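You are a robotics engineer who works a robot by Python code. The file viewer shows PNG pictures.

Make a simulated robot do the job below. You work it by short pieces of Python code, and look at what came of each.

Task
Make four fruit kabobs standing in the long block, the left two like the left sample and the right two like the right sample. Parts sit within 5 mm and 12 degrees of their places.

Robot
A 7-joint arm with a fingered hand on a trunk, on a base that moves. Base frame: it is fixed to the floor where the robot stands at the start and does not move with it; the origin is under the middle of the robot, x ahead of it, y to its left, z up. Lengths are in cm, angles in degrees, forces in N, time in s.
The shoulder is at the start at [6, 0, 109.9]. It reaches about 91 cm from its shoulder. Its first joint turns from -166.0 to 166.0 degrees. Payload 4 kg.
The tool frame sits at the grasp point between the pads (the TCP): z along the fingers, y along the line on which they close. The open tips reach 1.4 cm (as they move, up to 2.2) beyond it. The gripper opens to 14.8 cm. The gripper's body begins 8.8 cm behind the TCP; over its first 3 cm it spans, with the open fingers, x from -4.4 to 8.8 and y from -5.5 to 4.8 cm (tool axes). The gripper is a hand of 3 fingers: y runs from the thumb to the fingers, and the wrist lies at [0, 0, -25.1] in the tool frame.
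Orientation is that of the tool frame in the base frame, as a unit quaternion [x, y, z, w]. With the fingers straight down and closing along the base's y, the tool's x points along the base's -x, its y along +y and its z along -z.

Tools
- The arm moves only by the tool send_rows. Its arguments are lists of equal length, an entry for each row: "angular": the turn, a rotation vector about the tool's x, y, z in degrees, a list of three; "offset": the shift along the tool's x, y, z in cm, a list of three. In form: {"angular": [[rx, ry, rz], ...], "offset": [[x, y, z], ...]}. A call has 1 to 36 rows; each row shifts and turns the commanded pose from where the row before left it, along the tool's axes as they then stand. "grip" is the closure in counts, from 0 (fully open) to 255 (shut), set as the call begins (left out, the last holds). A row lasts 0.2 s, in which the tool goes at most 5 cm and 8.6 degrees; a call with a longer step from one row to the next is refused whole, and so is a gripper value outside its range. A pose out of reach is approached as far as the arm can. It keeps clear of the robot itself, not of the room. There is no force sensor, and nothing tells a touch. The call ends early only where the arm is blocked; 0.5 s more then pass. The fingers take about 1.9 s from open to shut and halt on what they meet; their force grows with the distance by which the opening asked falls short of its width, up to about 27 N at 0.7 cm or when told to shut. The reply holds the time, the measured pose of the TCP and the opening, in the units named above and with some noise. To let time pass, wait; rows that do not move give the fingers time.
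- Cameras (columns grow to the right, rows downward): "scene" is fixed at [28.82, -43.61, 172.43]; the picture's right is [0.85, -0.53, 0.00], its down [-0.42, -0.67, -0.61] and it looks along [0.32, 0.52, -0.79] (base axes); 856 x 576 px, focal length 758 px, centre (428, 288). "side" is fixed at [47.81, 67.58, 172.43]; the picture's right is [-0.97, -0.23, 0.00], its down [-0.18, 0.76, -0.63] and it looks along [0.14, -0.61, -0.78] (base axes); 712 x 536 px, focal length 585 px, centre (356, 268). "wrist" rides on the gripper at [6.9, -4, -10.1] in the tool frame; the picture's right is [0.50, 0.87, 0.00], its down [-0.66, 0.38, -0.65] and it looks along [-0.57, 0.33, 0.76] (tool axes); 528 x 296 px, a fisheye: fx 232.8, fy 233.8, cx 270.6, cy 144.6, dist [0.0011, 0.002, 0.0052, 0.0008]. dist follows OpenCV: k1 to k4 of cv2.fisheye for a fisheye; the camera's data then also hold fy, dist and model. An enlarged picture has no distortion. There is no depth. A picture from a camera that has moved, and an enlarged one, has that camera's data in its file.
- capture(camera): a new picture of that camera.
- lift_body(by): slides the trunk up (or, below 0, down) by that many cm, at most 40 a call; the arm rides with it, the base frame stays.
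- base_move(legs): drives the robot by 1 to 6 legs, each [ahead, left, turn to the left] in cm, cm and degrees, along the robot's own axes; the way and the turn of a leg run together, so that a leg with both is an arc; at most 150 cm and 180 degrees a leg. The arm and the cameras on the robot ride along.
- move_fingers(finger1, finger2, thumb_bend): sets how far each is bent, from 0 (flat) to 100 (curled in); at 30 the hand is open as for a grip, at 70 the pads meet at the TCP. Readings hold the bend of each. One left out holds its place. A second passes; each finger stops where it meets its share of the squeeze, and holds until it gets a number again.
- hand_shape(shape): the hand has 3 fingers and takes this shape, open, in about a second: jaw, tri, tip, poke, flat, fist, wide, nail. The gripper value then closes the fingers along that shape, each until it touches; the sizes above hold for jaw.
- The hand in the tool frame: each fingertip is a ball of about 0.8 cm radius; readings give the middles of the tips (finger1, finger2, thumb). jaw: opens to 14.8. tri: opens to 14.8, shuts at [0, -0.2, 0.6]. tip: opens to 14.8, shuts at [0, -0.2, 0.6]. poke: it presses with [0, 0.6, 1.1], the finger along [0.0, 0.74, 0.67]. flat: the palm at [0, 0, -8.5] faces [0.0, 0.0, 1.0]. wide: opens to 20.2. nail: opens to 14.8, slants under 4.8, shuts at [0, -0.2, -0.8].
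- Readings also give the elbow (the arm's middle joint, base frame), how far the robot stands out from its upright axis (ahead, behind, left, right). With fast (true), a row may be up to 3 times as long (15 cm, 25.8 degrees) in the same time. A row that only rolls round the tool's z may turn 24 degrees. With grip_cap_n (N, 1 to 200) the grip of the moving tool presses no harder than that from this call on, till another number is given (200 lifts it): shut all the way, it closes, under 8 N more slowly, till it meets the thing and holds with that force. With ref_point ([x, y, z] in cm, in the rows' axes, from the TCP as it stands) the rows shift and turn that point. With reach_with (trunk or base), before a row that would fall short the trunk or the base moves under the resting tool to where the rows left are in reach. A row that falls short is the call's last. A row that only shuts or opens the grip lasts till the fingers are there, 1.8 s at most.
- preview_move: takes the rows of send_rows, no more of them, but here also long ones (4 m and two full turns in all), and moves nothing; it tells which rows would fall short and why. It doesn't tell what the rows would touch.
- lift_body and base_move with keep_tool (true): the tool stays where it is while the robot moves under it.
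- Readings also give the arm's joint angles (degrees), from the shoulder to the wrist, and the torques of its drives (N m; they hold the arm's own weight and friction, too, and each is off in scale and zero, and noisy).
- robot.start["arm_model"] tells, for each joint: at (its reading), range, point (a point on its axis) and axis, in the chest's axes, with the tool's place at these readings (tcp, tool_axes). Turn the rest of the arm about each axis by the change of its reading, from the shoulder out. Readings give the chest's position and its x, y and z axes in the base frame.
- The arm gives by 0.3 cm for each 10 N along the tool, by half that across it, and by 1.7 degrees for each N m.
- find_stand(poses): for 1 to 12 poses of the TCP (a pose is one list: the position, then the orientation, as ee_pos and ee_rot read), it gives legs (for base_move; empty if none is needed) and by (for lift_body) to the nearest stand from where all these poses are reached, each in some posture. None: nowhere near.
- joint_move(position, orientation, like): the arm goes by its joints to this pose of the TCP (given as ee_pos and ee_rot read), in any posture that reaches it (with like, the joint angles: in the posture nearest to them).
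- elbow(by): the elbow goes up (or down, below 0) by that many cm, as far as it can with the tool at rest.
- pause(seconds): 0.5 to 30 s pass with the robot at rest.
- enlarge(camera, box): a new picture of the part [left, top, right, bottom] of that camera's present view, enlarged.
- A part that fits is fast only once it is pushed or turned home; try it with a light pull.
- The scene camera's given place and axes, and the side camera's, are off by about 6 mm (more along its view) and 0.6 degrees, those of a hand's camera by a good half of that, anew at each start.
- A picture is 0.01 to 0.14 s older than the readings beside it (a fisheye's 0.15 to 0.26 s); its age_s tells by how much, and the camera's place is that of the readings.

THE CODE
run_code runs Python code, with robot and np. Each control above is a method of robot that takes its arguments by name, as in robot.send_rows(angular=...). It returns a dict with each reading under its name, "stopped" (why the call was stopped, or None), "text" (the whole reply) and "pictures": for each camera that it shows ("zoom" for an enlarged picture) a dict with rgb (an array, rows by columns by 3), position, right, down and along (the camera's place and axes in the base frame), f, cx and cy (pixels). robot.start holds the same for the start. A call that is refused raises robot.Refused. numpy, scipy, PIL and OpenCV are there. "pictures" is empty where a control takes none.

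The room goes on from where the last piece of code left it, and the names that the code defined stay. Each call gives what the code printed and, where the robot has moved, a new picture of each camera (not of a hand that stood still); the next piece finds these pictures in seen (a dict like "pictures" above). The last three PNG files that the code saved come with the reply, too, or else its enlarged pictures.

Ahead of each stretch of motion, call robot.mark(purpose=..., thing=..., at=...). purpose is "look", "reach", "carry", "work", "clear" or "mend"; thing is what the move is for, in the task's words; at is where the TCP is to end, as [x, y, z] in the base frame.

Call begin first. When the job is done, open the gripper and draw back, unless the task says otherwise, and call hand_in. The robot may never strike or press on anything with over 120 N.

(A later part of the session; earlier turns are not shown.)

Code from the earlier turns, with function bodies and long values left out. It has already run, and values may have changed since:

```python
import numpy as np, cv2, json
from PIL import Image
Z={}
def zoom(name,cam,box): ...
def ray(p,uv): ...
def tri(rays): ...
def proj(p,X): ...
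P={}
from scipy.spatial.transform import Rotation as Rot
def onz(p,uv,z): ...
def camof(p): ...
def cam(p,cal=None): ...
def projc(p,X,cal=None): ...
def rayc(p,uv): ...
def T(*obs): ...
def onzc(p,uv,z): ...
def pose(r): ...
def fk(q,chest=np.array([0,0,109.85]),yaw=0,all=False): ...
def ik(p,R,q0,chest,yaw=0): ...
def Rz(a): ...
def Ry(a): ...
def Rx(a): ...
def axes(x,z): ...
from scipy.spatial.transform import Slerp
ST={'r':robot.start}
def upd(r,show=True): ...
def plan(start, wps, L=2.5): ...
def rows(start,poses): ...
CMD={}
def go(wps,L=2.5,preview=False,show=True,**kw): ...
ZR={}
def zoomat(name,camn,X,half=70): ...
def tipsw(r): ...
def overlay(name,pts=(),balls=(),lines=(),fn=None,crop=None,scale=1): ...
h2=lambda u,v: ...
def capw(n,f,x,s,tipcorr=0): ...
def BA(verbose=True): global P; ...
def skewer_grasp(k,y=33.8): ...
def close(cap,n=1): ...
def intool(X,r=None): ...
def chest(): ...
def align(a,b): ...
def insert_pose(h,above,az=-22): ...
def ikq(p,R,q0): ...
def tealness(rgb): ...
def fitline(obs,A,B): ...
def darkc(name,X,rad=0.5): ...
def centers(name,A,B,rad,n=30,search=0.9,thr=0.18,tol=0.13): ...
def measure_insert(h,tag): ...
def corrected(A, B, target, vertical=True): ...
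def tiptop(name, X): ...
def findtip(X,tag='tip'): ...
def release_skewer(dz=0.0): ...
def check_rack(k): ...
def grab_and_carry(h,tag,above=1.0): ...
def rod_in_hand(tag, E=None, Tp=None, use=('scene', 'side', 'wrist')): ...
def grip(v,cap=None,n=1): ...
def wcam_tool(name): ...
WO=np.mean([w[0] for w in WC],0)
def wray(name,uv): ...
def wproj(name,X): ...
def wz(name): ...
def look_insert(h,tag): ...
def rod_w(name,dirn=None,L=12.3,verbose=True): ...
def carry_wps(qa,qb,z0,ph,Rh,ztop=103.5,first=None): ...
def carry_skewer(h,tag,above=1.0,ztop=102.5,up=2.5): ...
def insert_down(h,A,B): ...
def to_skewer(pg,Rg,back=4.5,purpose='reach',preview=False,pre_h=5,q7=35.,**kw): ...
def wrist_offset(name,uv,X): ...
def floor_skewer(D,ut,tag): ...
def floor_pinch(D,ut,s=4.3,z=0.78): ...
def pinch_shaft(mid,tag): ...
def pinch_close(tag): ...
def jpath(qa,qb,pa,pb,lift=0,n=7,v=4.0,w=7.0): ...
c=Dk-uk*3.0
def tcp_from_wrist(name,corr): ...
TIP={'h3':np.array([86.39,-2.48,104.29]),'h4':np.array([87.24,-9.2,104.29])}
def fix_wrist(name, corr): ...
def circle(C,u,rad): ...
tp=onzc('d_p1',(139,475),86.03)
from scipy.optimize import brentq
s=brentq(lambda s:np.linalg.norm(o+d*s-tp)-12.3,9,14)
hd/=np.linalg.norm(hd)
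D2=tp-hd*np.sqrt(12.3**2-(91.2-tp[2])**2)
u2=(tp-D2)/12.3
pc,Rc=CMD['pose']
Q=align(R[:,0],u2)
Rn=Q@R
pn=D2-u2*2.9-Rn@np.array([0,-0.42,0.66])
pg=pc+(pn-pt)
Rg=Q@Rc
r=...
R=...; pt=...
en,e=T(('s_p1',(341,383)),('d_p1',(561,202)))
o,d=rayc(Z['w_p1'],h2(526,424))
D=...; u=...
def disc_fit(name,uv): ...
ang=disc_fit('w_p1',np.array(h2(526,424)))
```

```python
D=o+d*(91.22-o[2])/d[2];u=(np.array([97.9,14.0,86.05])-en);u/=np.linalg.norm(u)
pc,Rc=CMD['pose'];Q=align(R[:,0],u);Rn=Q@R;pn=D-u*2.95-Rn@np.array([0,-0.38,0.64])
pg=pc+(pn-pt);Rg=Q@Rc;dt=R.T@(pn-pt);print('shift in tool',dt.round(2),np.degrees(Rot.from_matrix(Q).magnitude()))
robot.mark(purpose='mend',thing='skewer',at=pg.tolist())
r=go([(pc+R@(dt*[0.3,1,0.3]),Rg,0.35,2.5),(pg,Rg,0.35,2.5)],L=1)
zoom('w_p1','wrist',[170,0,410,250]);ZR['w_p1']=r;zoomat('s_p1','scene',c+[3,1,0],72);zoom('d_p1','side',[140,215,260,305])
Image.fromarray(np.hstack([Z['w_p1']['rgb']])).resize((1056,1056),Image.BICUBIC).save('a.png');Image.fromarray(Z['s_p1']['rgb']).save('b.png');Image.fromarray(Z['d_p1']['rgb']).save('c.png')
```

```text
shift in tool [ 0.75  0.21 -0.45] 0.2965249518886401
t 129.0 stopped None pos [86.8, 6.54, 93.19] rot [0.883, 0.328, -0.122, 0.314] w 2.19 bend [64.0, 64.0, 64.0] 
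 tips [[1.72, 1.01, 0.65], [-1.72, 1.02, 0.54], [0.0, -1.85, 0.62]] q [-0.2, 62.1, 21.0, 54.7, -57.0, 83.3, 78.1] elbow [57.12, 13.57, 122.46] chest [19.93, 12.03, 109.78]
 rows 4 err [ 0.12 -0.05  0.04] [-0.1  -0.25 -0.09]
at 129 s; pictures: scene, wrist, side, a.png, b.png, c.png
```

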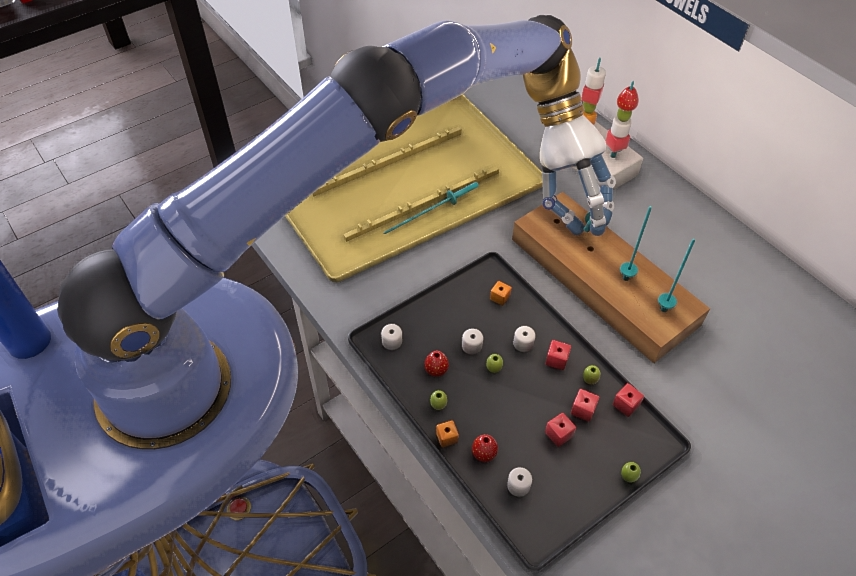

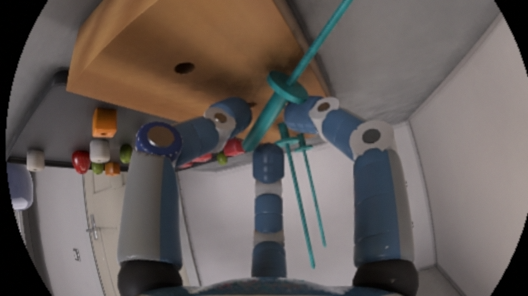

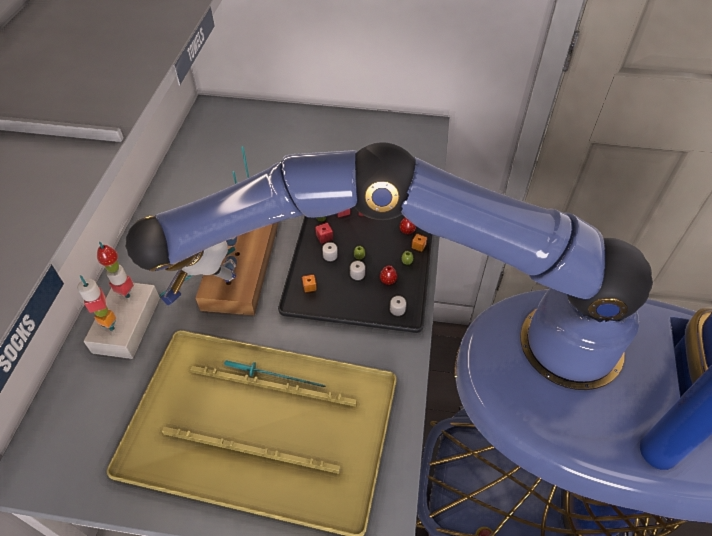

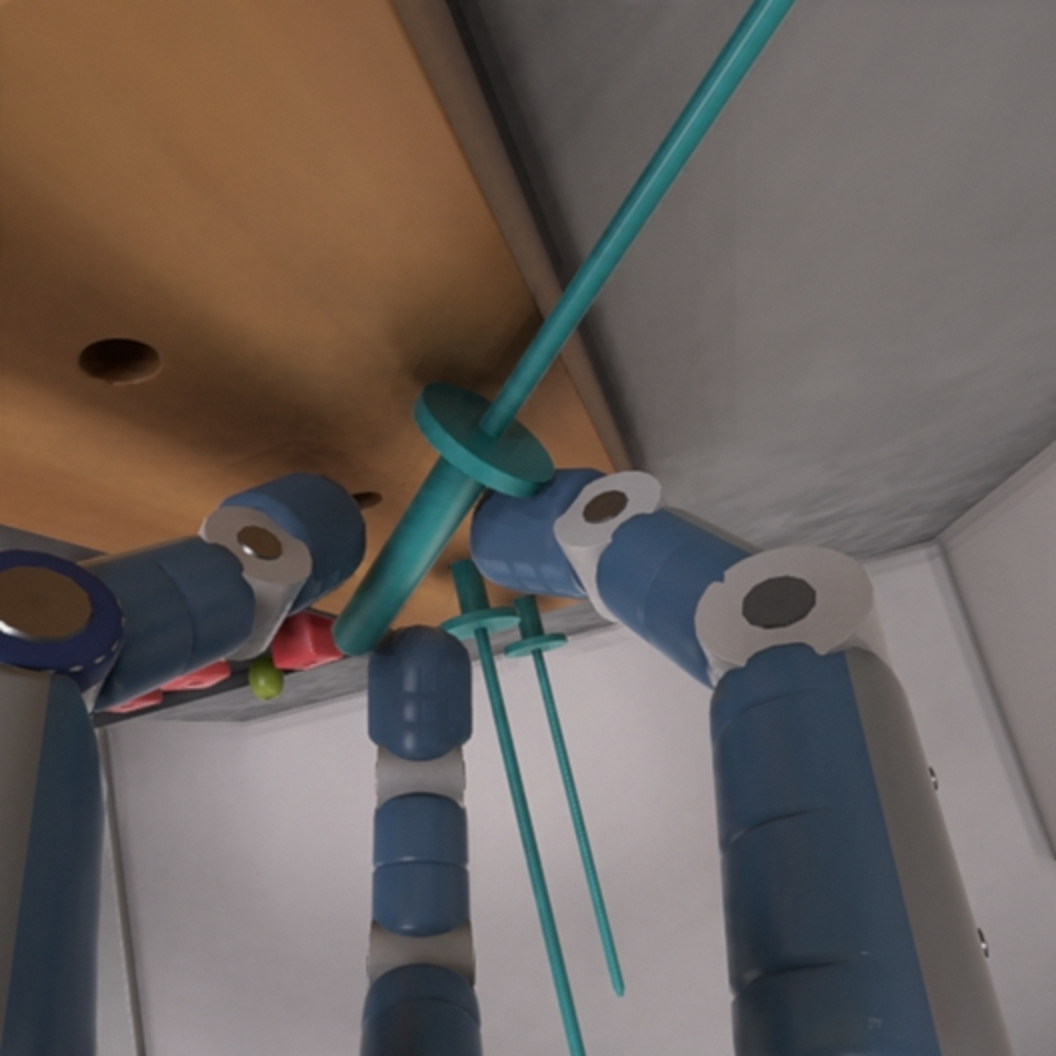

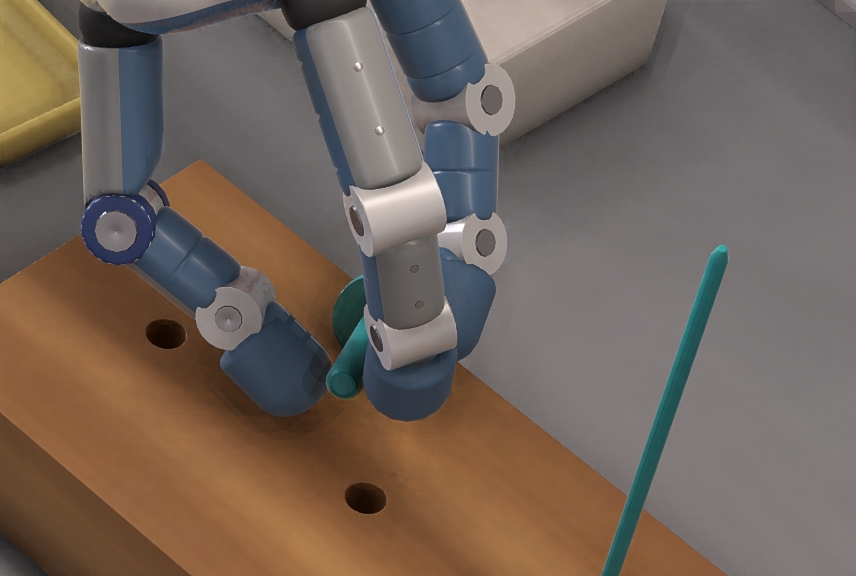

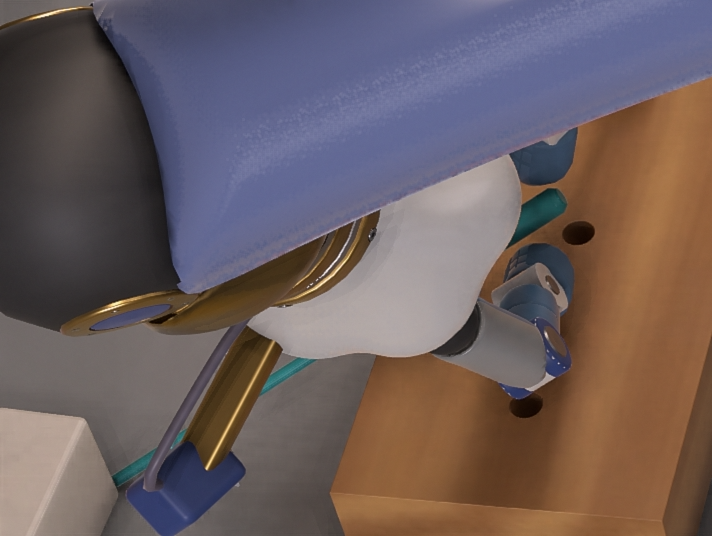

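```python
import inspect
X=np.array([88,7,92.])
zoomat('s_a','scene',X,90);zoomat('d_a','side',X,80);wz('w_a')
for n,f in (('s_a','s.png'),('d_a','d.png'),('w_a','w.png')): Image.fromarray(Z[n]['rgb']).save(f)
```

```text
at 129 s; pictures: s.png, d.png, w.png
```

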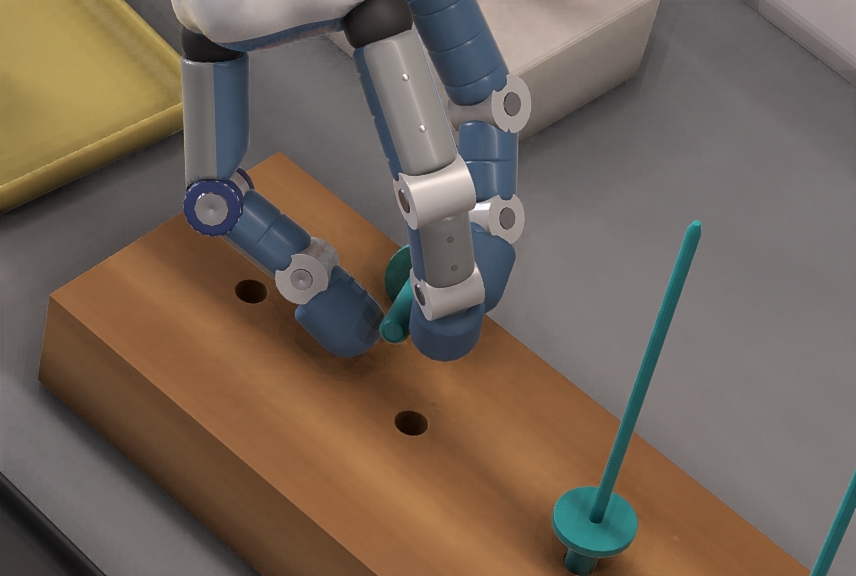

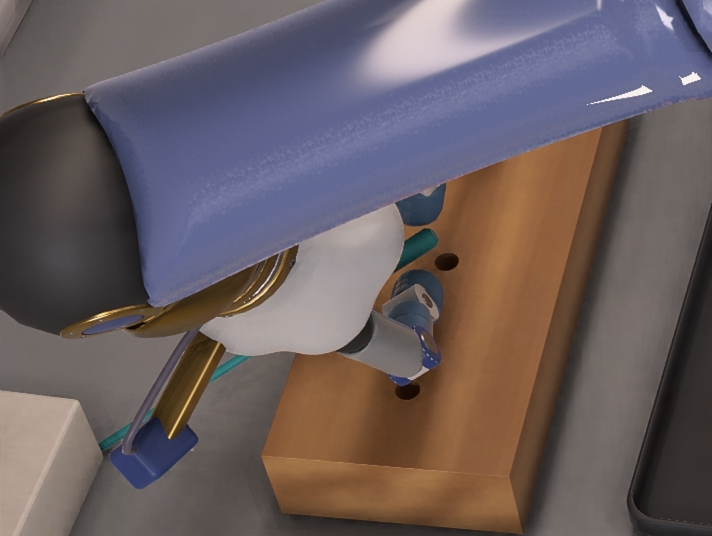

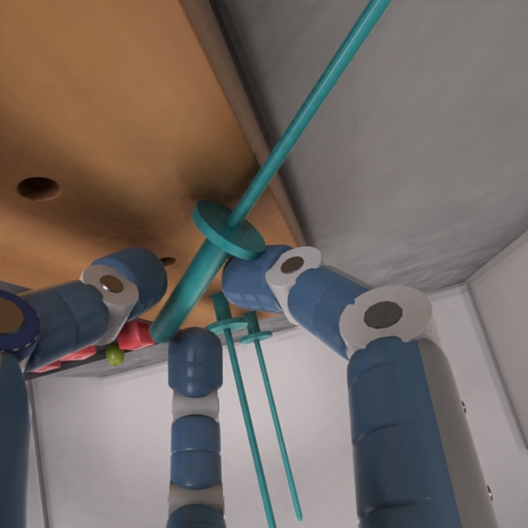

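```python
pc,Rc=CMD['pose']
robot.mark(purpose='mend',thing='skewer',at=pc.tolist())
r=upd(robot.move_fingers(finger1=66,finger2=66,thumb_bend=70));print(r['text'])
X=np.array([88,7,92.])
zoomat('s_a','scene',X,90);zoomat('d_a','side',X,80);wz('w_a')
for n,f in (('s_a','s.png'),('d_a','d.png'),('w_a','w.png')): Image.fromarray(Z[n]['rgb']).save(f)
```

```text
t 130.2 stopped None pos [86.8, 6.52, 93.19] rot [0.883, 0.328, -0.121, 0.313] w 1.13 bend [66.0, 65.0, 68.0] 
 tips [[1.28, 0.89, 0.59], [-1.46, 0.85, 0.64], [-0.04, -1.36, 0.75]] q [-0.2, 62.0, 21.0, 54.7, -57.0, 83.3, 78.1] elbow [56.96, 13.22, 122.56] chest [19.93, 12.03, 109.78]
time: 130.2
ee_pos: [86.8, 6.52, 93.19]
ee_rot: [0.883, 0.328, -0.121, 0.313]
gripper_width: 1.13
shape: fingers
bend: [66.0, 65.0, 68.0]
fingertips: [[1.28, 0.89, 0.59], [-1.46, 0.85, 0.64], [-0.04, -1.36, 0.75]]
joint angles: [-0.2, 62.0, 21.0, 54.7, -57.0, 83.3, 78.1]
joint torques: [0.08, -19.03, 0.6, -5.46, -0.62, 0.37, -0.04]
elbow: [56.96, 13.22, 122.56]
trunk travel left (down, up): [-53.4, 5.6]
robot x, y, heading: [19.92, 12.19, 0.1]
stands out: [72.8, 34.6, 32.6, 30.6]
chest position: [19.93, 12.03, 109.78]
chest axes: [[1.0, 0.0001, -0.0001], [-0.0001, 1.0, -0.0001], [0.0001, 0.0001, 1.0]]
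at 130 s; pictures: scene, wrist, side, s.png, d.png, w.png
```

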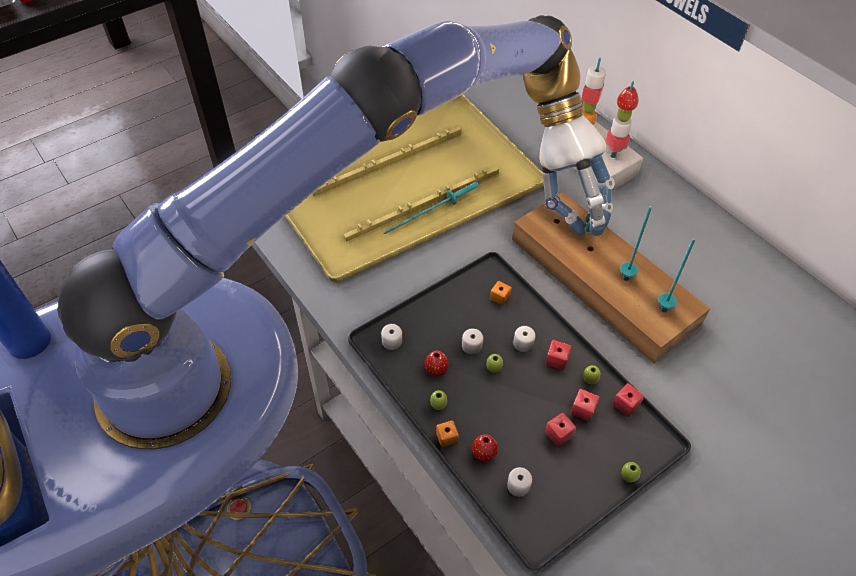

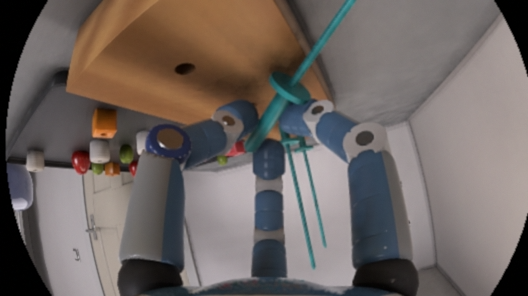

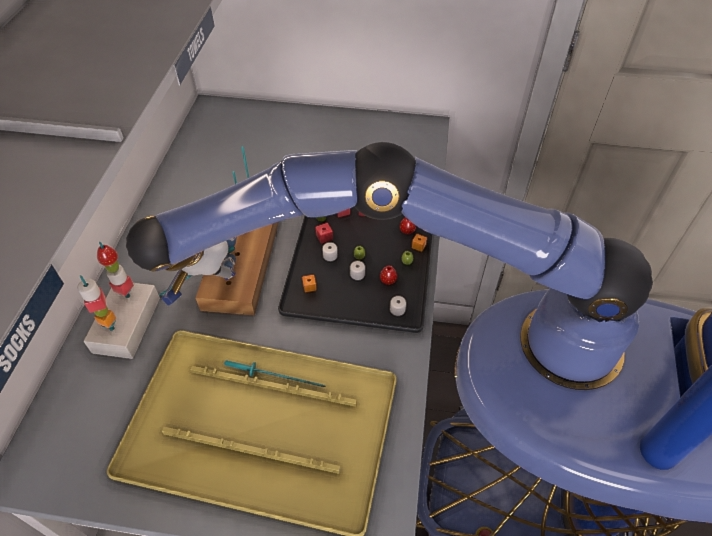

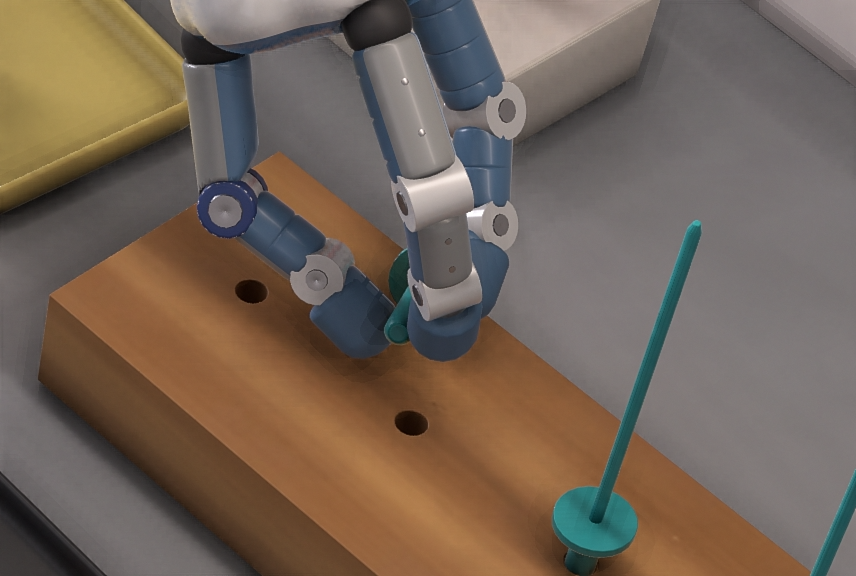

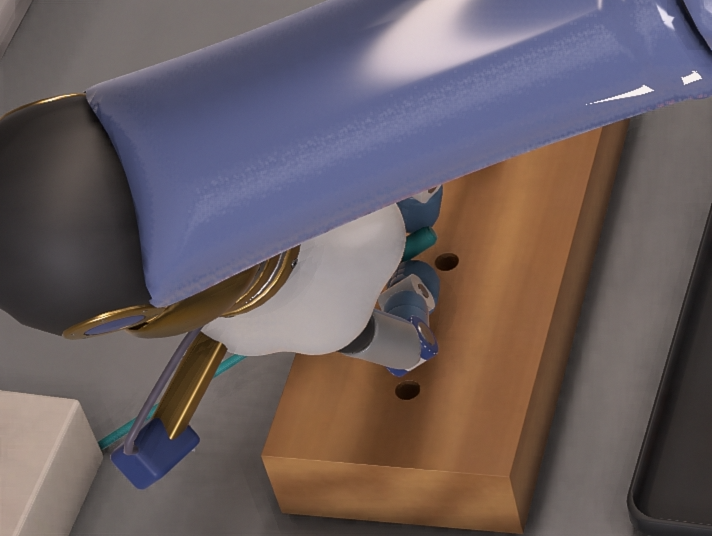

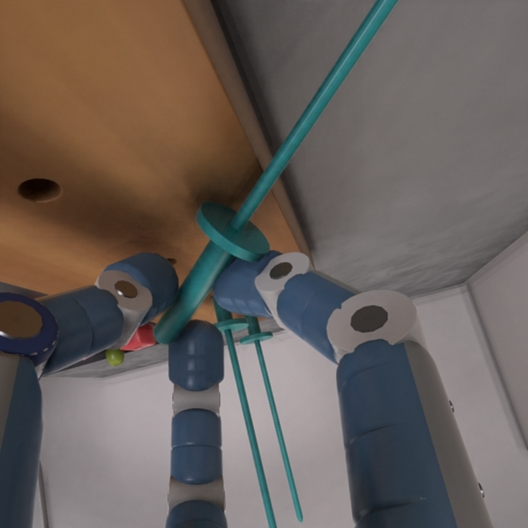

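```python
pc,Rc=CMD['pose']
p2=pc+[-0.4,-0.3,1.5]
robot.mark(purpose='mend',thing='skewer',at=p2.tolist())
r=go([(p2,Rc,0.7)],L=1.5)
X=np.array([88,7,93.5])
zoomat('s_a','scene',X,90);zoomat('d_a','side',X,80);wz('w_b')
for n,f in (('s_a','s.png'),('d_a','d.png'),('w_b','w.png')): Image.fromarray(Z[n]['rgb']).save(f)
```

```text
t 131.4 stopped None pos [86.3, 6.15, 94.7] rot [0.883, 0.328, -0.121, 0.313] w 1.07 bend [66.0, 66.0, 69.0] 
 tips [[1.37, 0.69, 0.58], [-1.26, 0.73, 0.62], [0.03, -1.38, 0.79]] q [0.4, 59.7, 21.0, 56.6, -56.5, 83.6, 77.7] elbow [56.69, 13.25, 123.92] chest [19.93, 12.03, 109.78]
 rows 4 err [ 0.02 -0.14  0.05] [ 0.03 -0.31 -0.07]
at 131 s; pictures: scene, wrist, side, s.png, d.png, w.png
```

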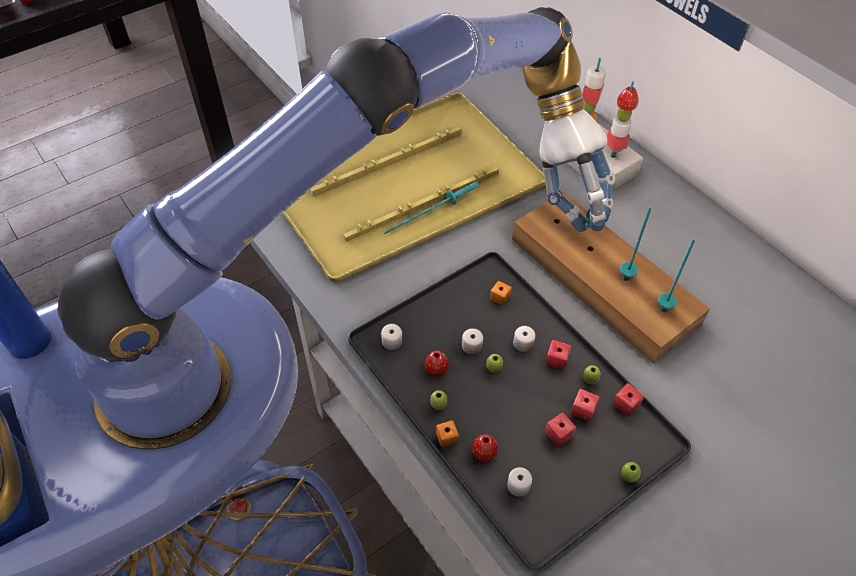

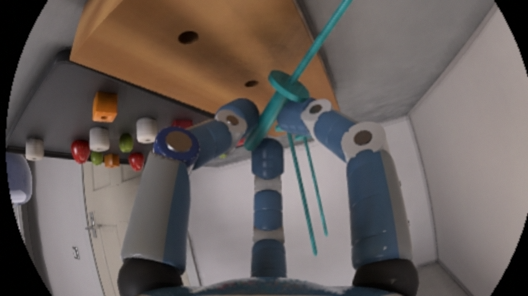

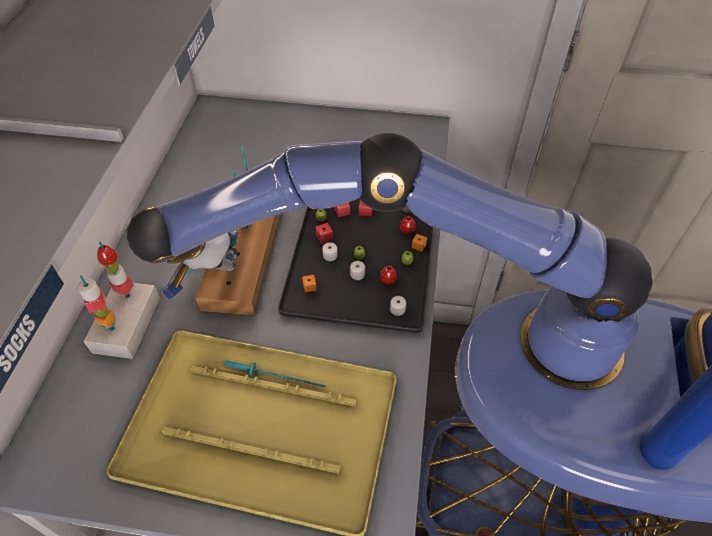

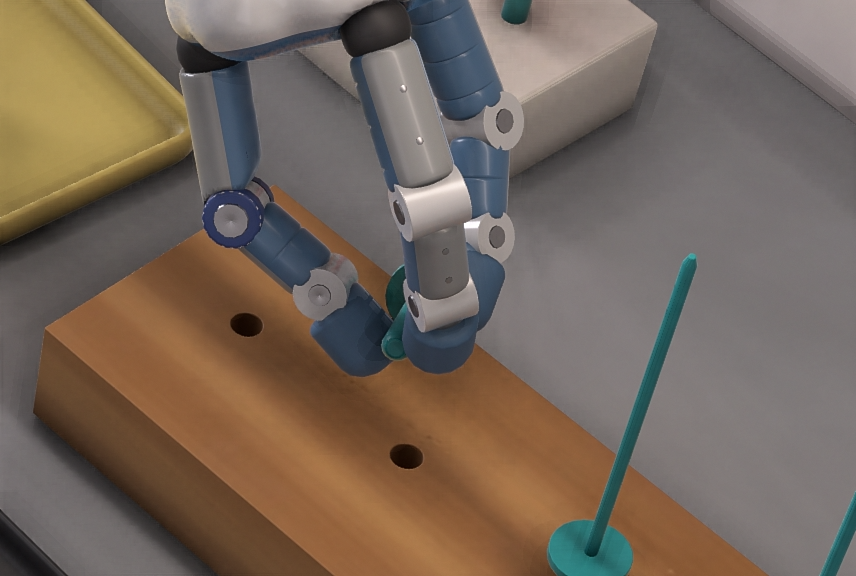

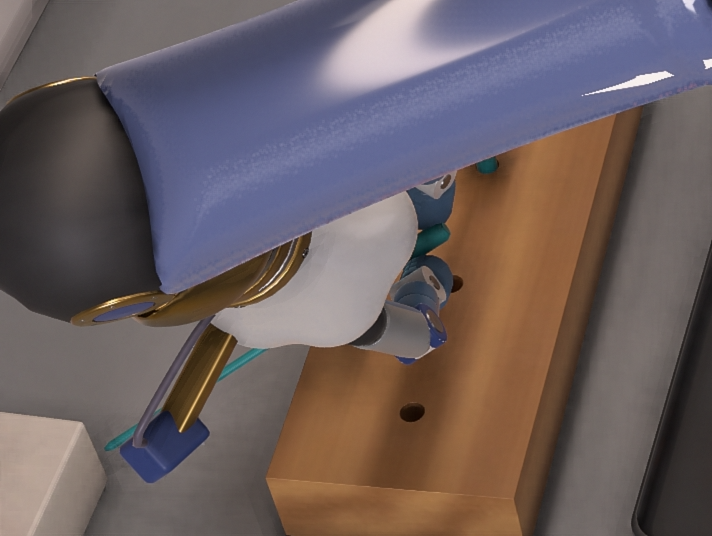

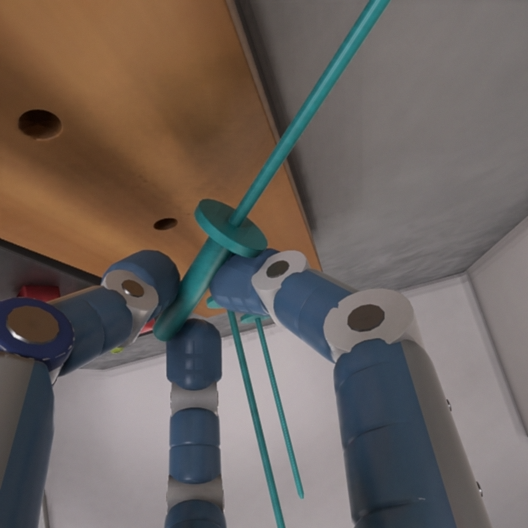

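```python
pc,Rc=CMD['pose']
ut=np.array([1,0,-0.083]);ut/=np.linalg.norm(ut)
Dt=np.array([67,32.4,87.5])
Rf=axes(ut,np.array([0,0,-1.])+ut*ut[2])
dT=np.array([2.95,-0.35,0.65]);tT=dT+[12.3,0,0]
pf=Dt-Rf@dT
sl=Slerp([0,1],Rot.from_matrix([Rc,Rf]))
wps=[(pc+[-2,-0.6,2.5],sl(0.2).as_matrix(),2.0,6),(np.array([73,20,96.5]),sl(0.7).as_matrix(),3.8,6),(pf+[0,0,3.5],Rf,3.8,6),(pf+[0,0,1.0],Rf,1.5)]
poses=go(wps,preview=True)
for p,R in poses: print(p.round(1),(p+R@tT).round(1),(p-25.1*R[:,2]).round(1))
```

```text
15 rows: every row is in reach
fingertips at the last pose, as now bent (base frame): [[65.5, 31.3, 88.8], [62.8, 31.3, 89.0], [64.1, 33.4, 88.6]]
[86.   6.2 94.9] [97.4 13.6 88. ] [ 86.5  21.8 114.6]
[85.4  6.1 95.7] [97.2 13.2 89.2] [ 86.3  20.8 116. ]
[84.   6.6 96.6] [96.4 13.3 90.7] [ 85.6  20.  117.8]
[82.1  8.5 97. ] [95.1 14.5 91.7] [ 84.2  20.3 119. ]
[79.8 11.3 96.9] [93.3 16.7 92.3] [ 82.3  21.5 119.7]
[77.5 14.3 96.8] [91.5 19.  92.7] [ 80.3  22.8 120.2]
[75.2 17.3 96.6] [89.5 21.1 93.1] [ 78.   24.1 120.6]
[72.9 20.2 96.1] [87.5 23.3 93.1] [ 75.8  25.4 120.5]
[70.7 23.1 95.3] [85.5 25.5 92.6] [ 73.5  27.  119.9]
[68.5 26.  94.2] [83.5 27.8 91.8] [ 71.2  28.6 119. ]
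[66.4 28.9 93.1] [81.5 30.  90.9] [ 68.8  30.2 118. ]
[64.9 31.  91.9] [80.  31.6 89.9] [ 67.1  31.4 116.9]
[64.2 32.  90.6] [79.3 32.3 88.7] [ 66.3  32.  115.6]
[64.1 32.  89.7] [79.3 32.4 87.8] [ 66.2  32.  114.7]
[64.1 32.  89.4] [79.3 32.4 87.5] [ 66.2  32.  114.4]
at 131 s; pictures: scene, wrist, side
```

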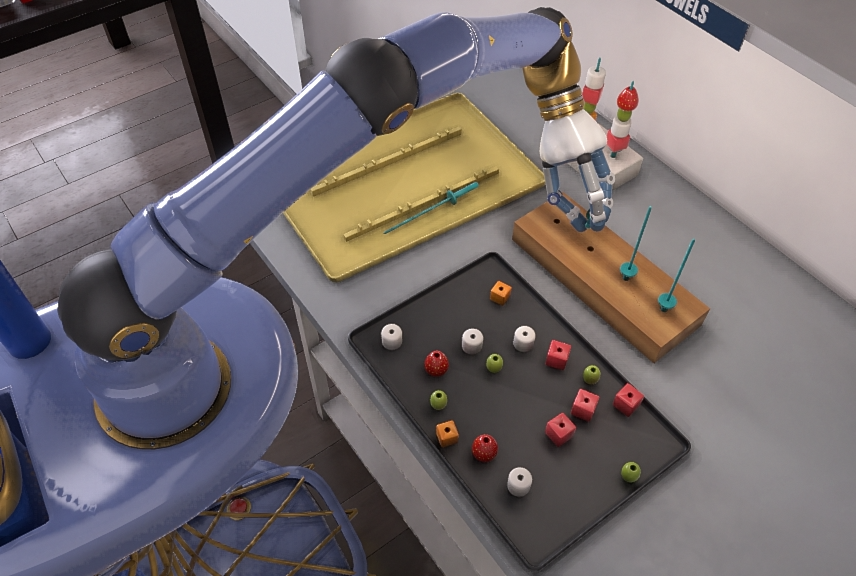

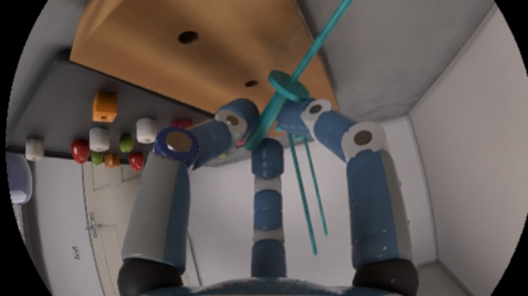

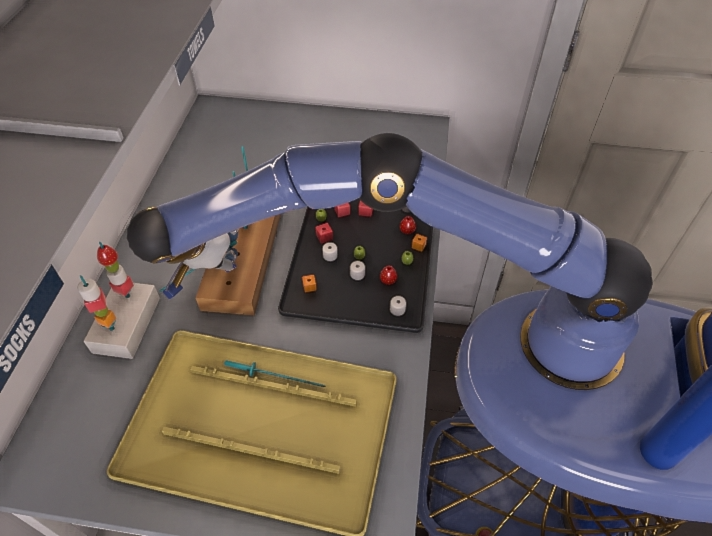

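```python
robot.mark(purpose='mend',thing='skewer',at=pf.tolist())
r=go(wps)
A,u=floor_skewer(Dt+[0,0,1.0],ut,'f1');wz('w_c')
for n,f in (('s_f1','s.png'),('d_f1','d.png')): overlay(n,pts=[A,A+12.3*u],fn=f)
Image.fromarray(Z['w_c']['rgb']).save('w.png')
```

```text
t 134.8 stopped None pos [64.22, 31.9, 89.46] rot [0.999, 0.0, -0.042, -0.001] w 1.07 bend [66.0, 66.0, 69.0] 
 tips [[1.37, 0.69, 0.58], [-1.4, 0.68, 0.6], [0.03, -1.38, 0.79]] q [0.6, 36.9, 34.4, 106.9, -23.7, 48.2, 135.9] elbow [48.33, 13.88, 135.15] chest [19.91, 12.09, 109.87]
 rows 15 err [ 0.11 -0.15  0.07] [ 0.11  0.07 -0.  ]
31 42 disc [66.99 32.34 88.41] tip [79.24 32.43 87.32] 0.003
at 135 s; pictures: scene, wrist, side, s.png, d.png, w.png
```

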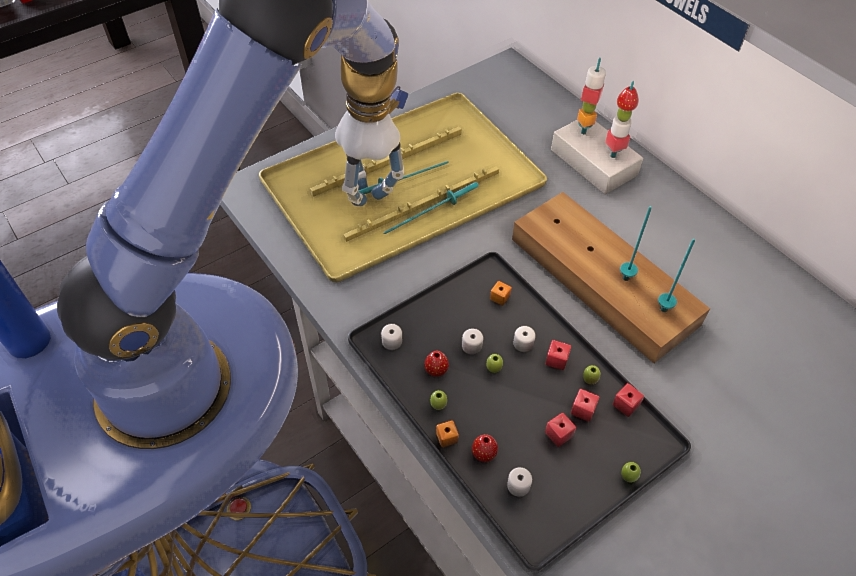

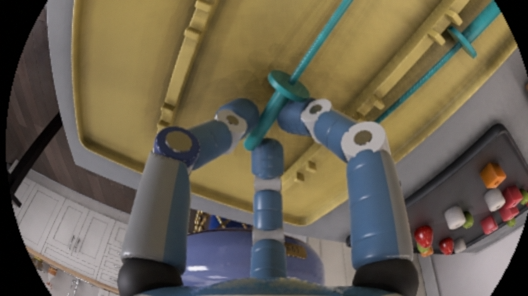

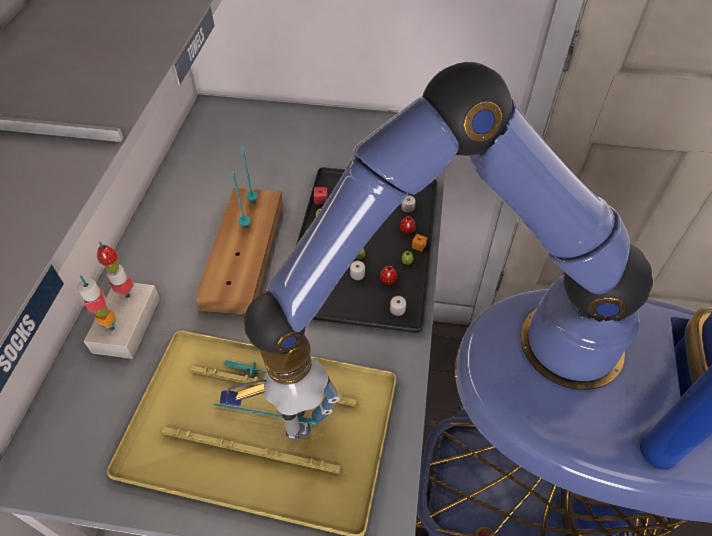

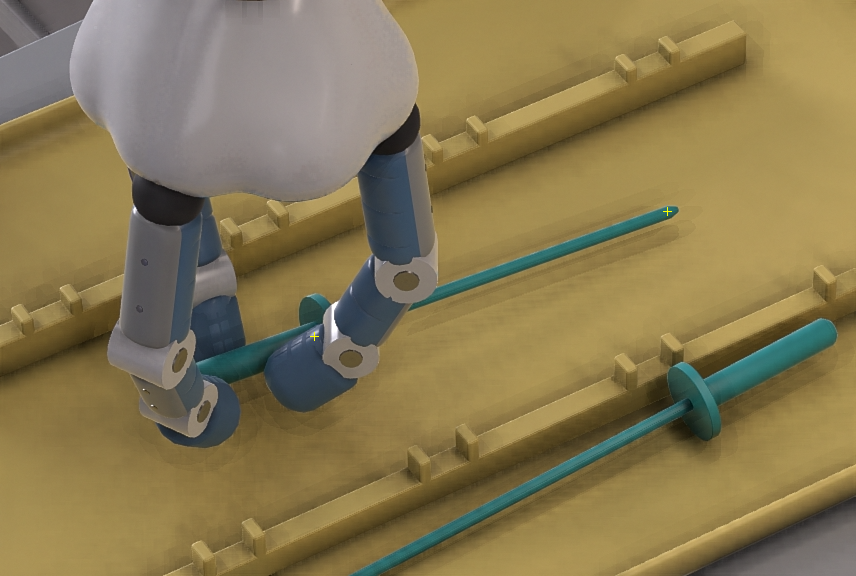

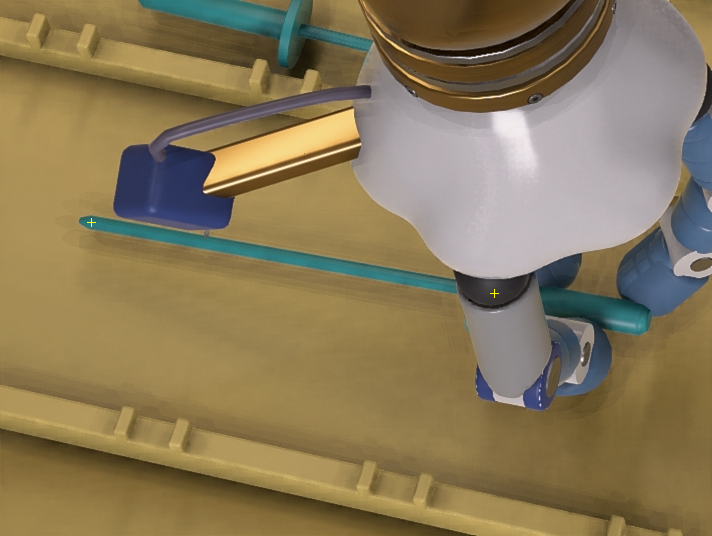

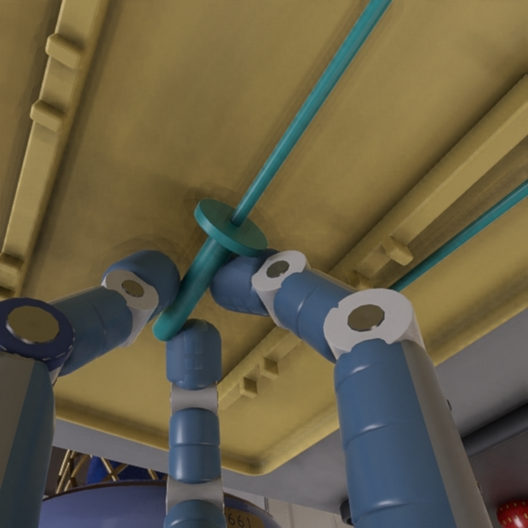

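```python
pc,Rc=CMD['pose']
p2=pc+[0,0,-0.89]
robot.mark(purpose='mend',thing='skewer',at=p2.tolist())
r=go([(p2,Rc,0.5)],L=1.2)
r=upd(robot.move_fingers(finger1=62,finger2=62,thumb_bend=62))
A,u=floor_skewer(Dt+[0.3,0,0],ut,'f2');wz('w_d')
for n,f in (('s_f2','s.png'),('d_f2','d.png')): overlay(n,pts=[A,A+12.3*u],fn=f)
Image.fromarray(Z['w_d']['rgb']).save('w.png')
```

```text
t 135.8 stopped None pos [64.11, 31.83, 88.46] rot [0.999, 0.0, -0.042, 0.0] w 1.06 bend [66.0, 66.0, 69.0] 
 tips [[1.37, 0.69, 0.58], [-1.4, 0.68, 0.6], [0.03, -1.38, 0.79]] q [0.0, 37.9, 33.7, 107.0, -24.3, 47.1, 136.3] elbow [48.95, 14.1, 134.78] chest [19.9, 12.1, 109.87]
 rows 3 err [-0.   -0.22 -0.04] [0.   0.07 0.  ]
t 137.1 stopped None pos [64.12, 31.83, 88.47] rot [0.999, 0.0, -0.042, 0.0] w 2.15 bend [63.0, 63.0, 66.0] 
 tips [[1.92, 1.08, 0.58], [-1.89, 1.08, 0.58], [0.0, -1.97, 0.94]] q [0.0, 37.9, 33.7, 107.0, -24.3, 47.1, 136.3] elbow [48.95, 14.1, 134.78] chest [19.9, 12.1, 109.87]
40 54 disc [67.3  32.18 87.51] tip [79.56 32.5  86.5 ] 0.006
at 137 s; pictures: scene, wrist, side, s.png, d.png, w.png
```

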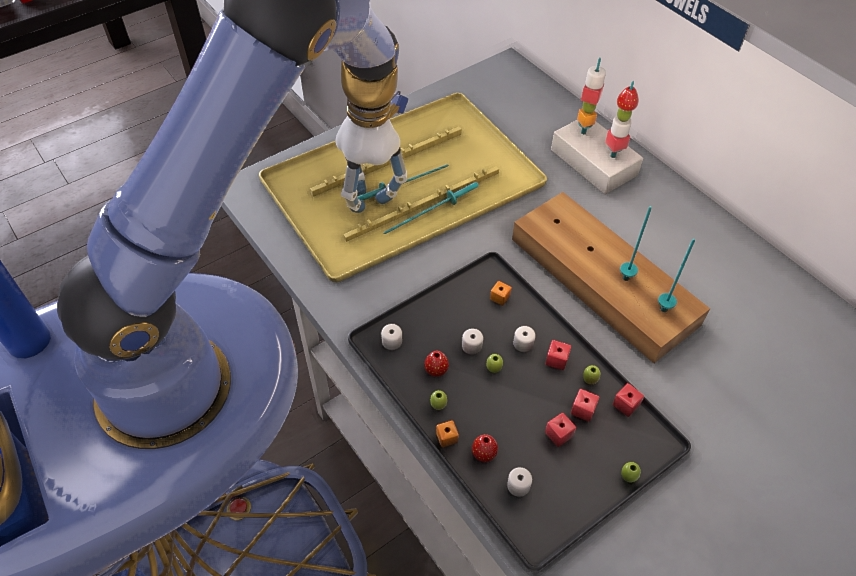

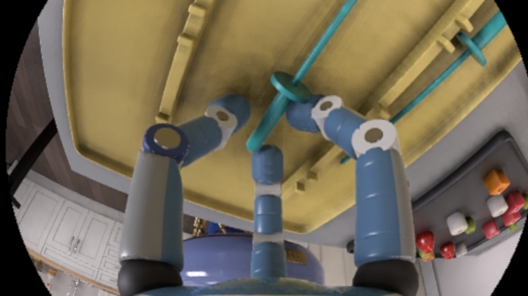

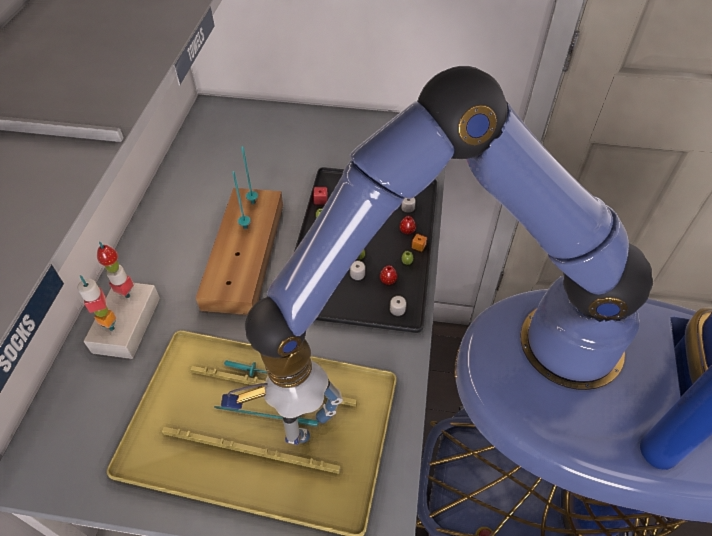

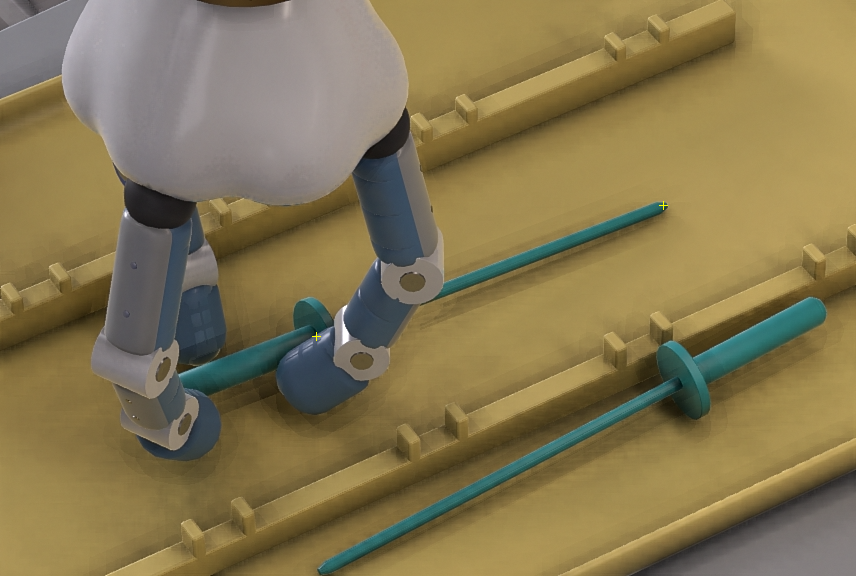

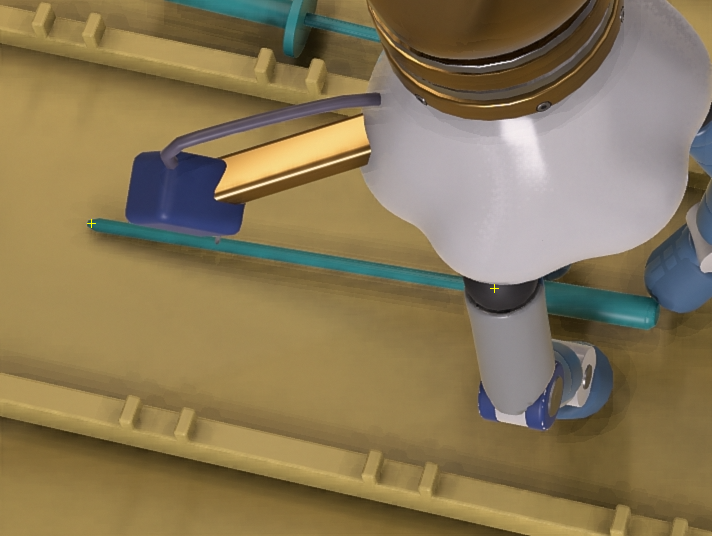

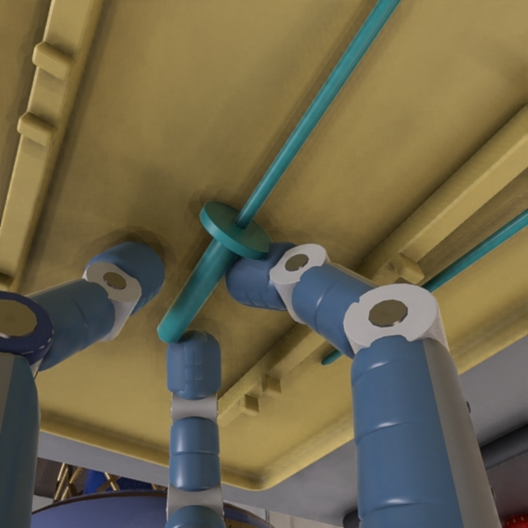

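```python
pc,Rc=CMD['pose']
pg,Rg=floor_pinch(A,u,s=4.3,z=0.95)
robot.mark(purpose='reach',thing='skewer',at=pg.tolist())
r=go([(pc+[0,0,2.9],Rc,1.6),(pg+[0,0,3.3],Rg,3.2),(pg,Rg,1.4)],L=1.6)
Xt,Xd,mid=rod_w(wz('w_e'))
A2,u2=floor_skewer(A,u,'f3');print(intool(A2).round(2),intool(A2+12.3*u2).round(2))
Image.fromarray(Z['w_e']['rgb']).save('w.png');overlay('s_f3',pts=[A2,A2+12.3*u2],fn='s.png')
```

```text
t 139.1 stopped None pos [71.78, 31.96, 88.01] rot [0.999, 0.011, -0.041, 0.002] w 2.39 bend [62.0, 62.0, 62.0] 
 tips [[1.92, 1.08, 0.58], [-1.89, 1.08, 0.58], [0.02, -2.28, 0.61]] q [-1.0, 47.1, 32.0, 89.5, -25.8, 55.7, 129.9] elbow [52.54, 14.13, 130.45] chest [19.91, 12.09, 109.87]
 rows 8 err [ 0.11 -0.   -0.09] [-0.18  0.01 -0.23]
w_e px [338.4  49.9] [132.  370.7] 2064 tip [ 7.92 -0.47  1.12] disc [-4.37 -0.34  1.12] at tips y,z [-0.39  1.12] w 2.39
31 49 disc [67.3  32.17 87.5 ] tip [79.55 32.6  86.53] 0.005
[-4.42 -0.31  0.88] [ 7.88 -0.47  0.84]
at 139 s; pictures: scene, wrist, side, w.png, s.png
```

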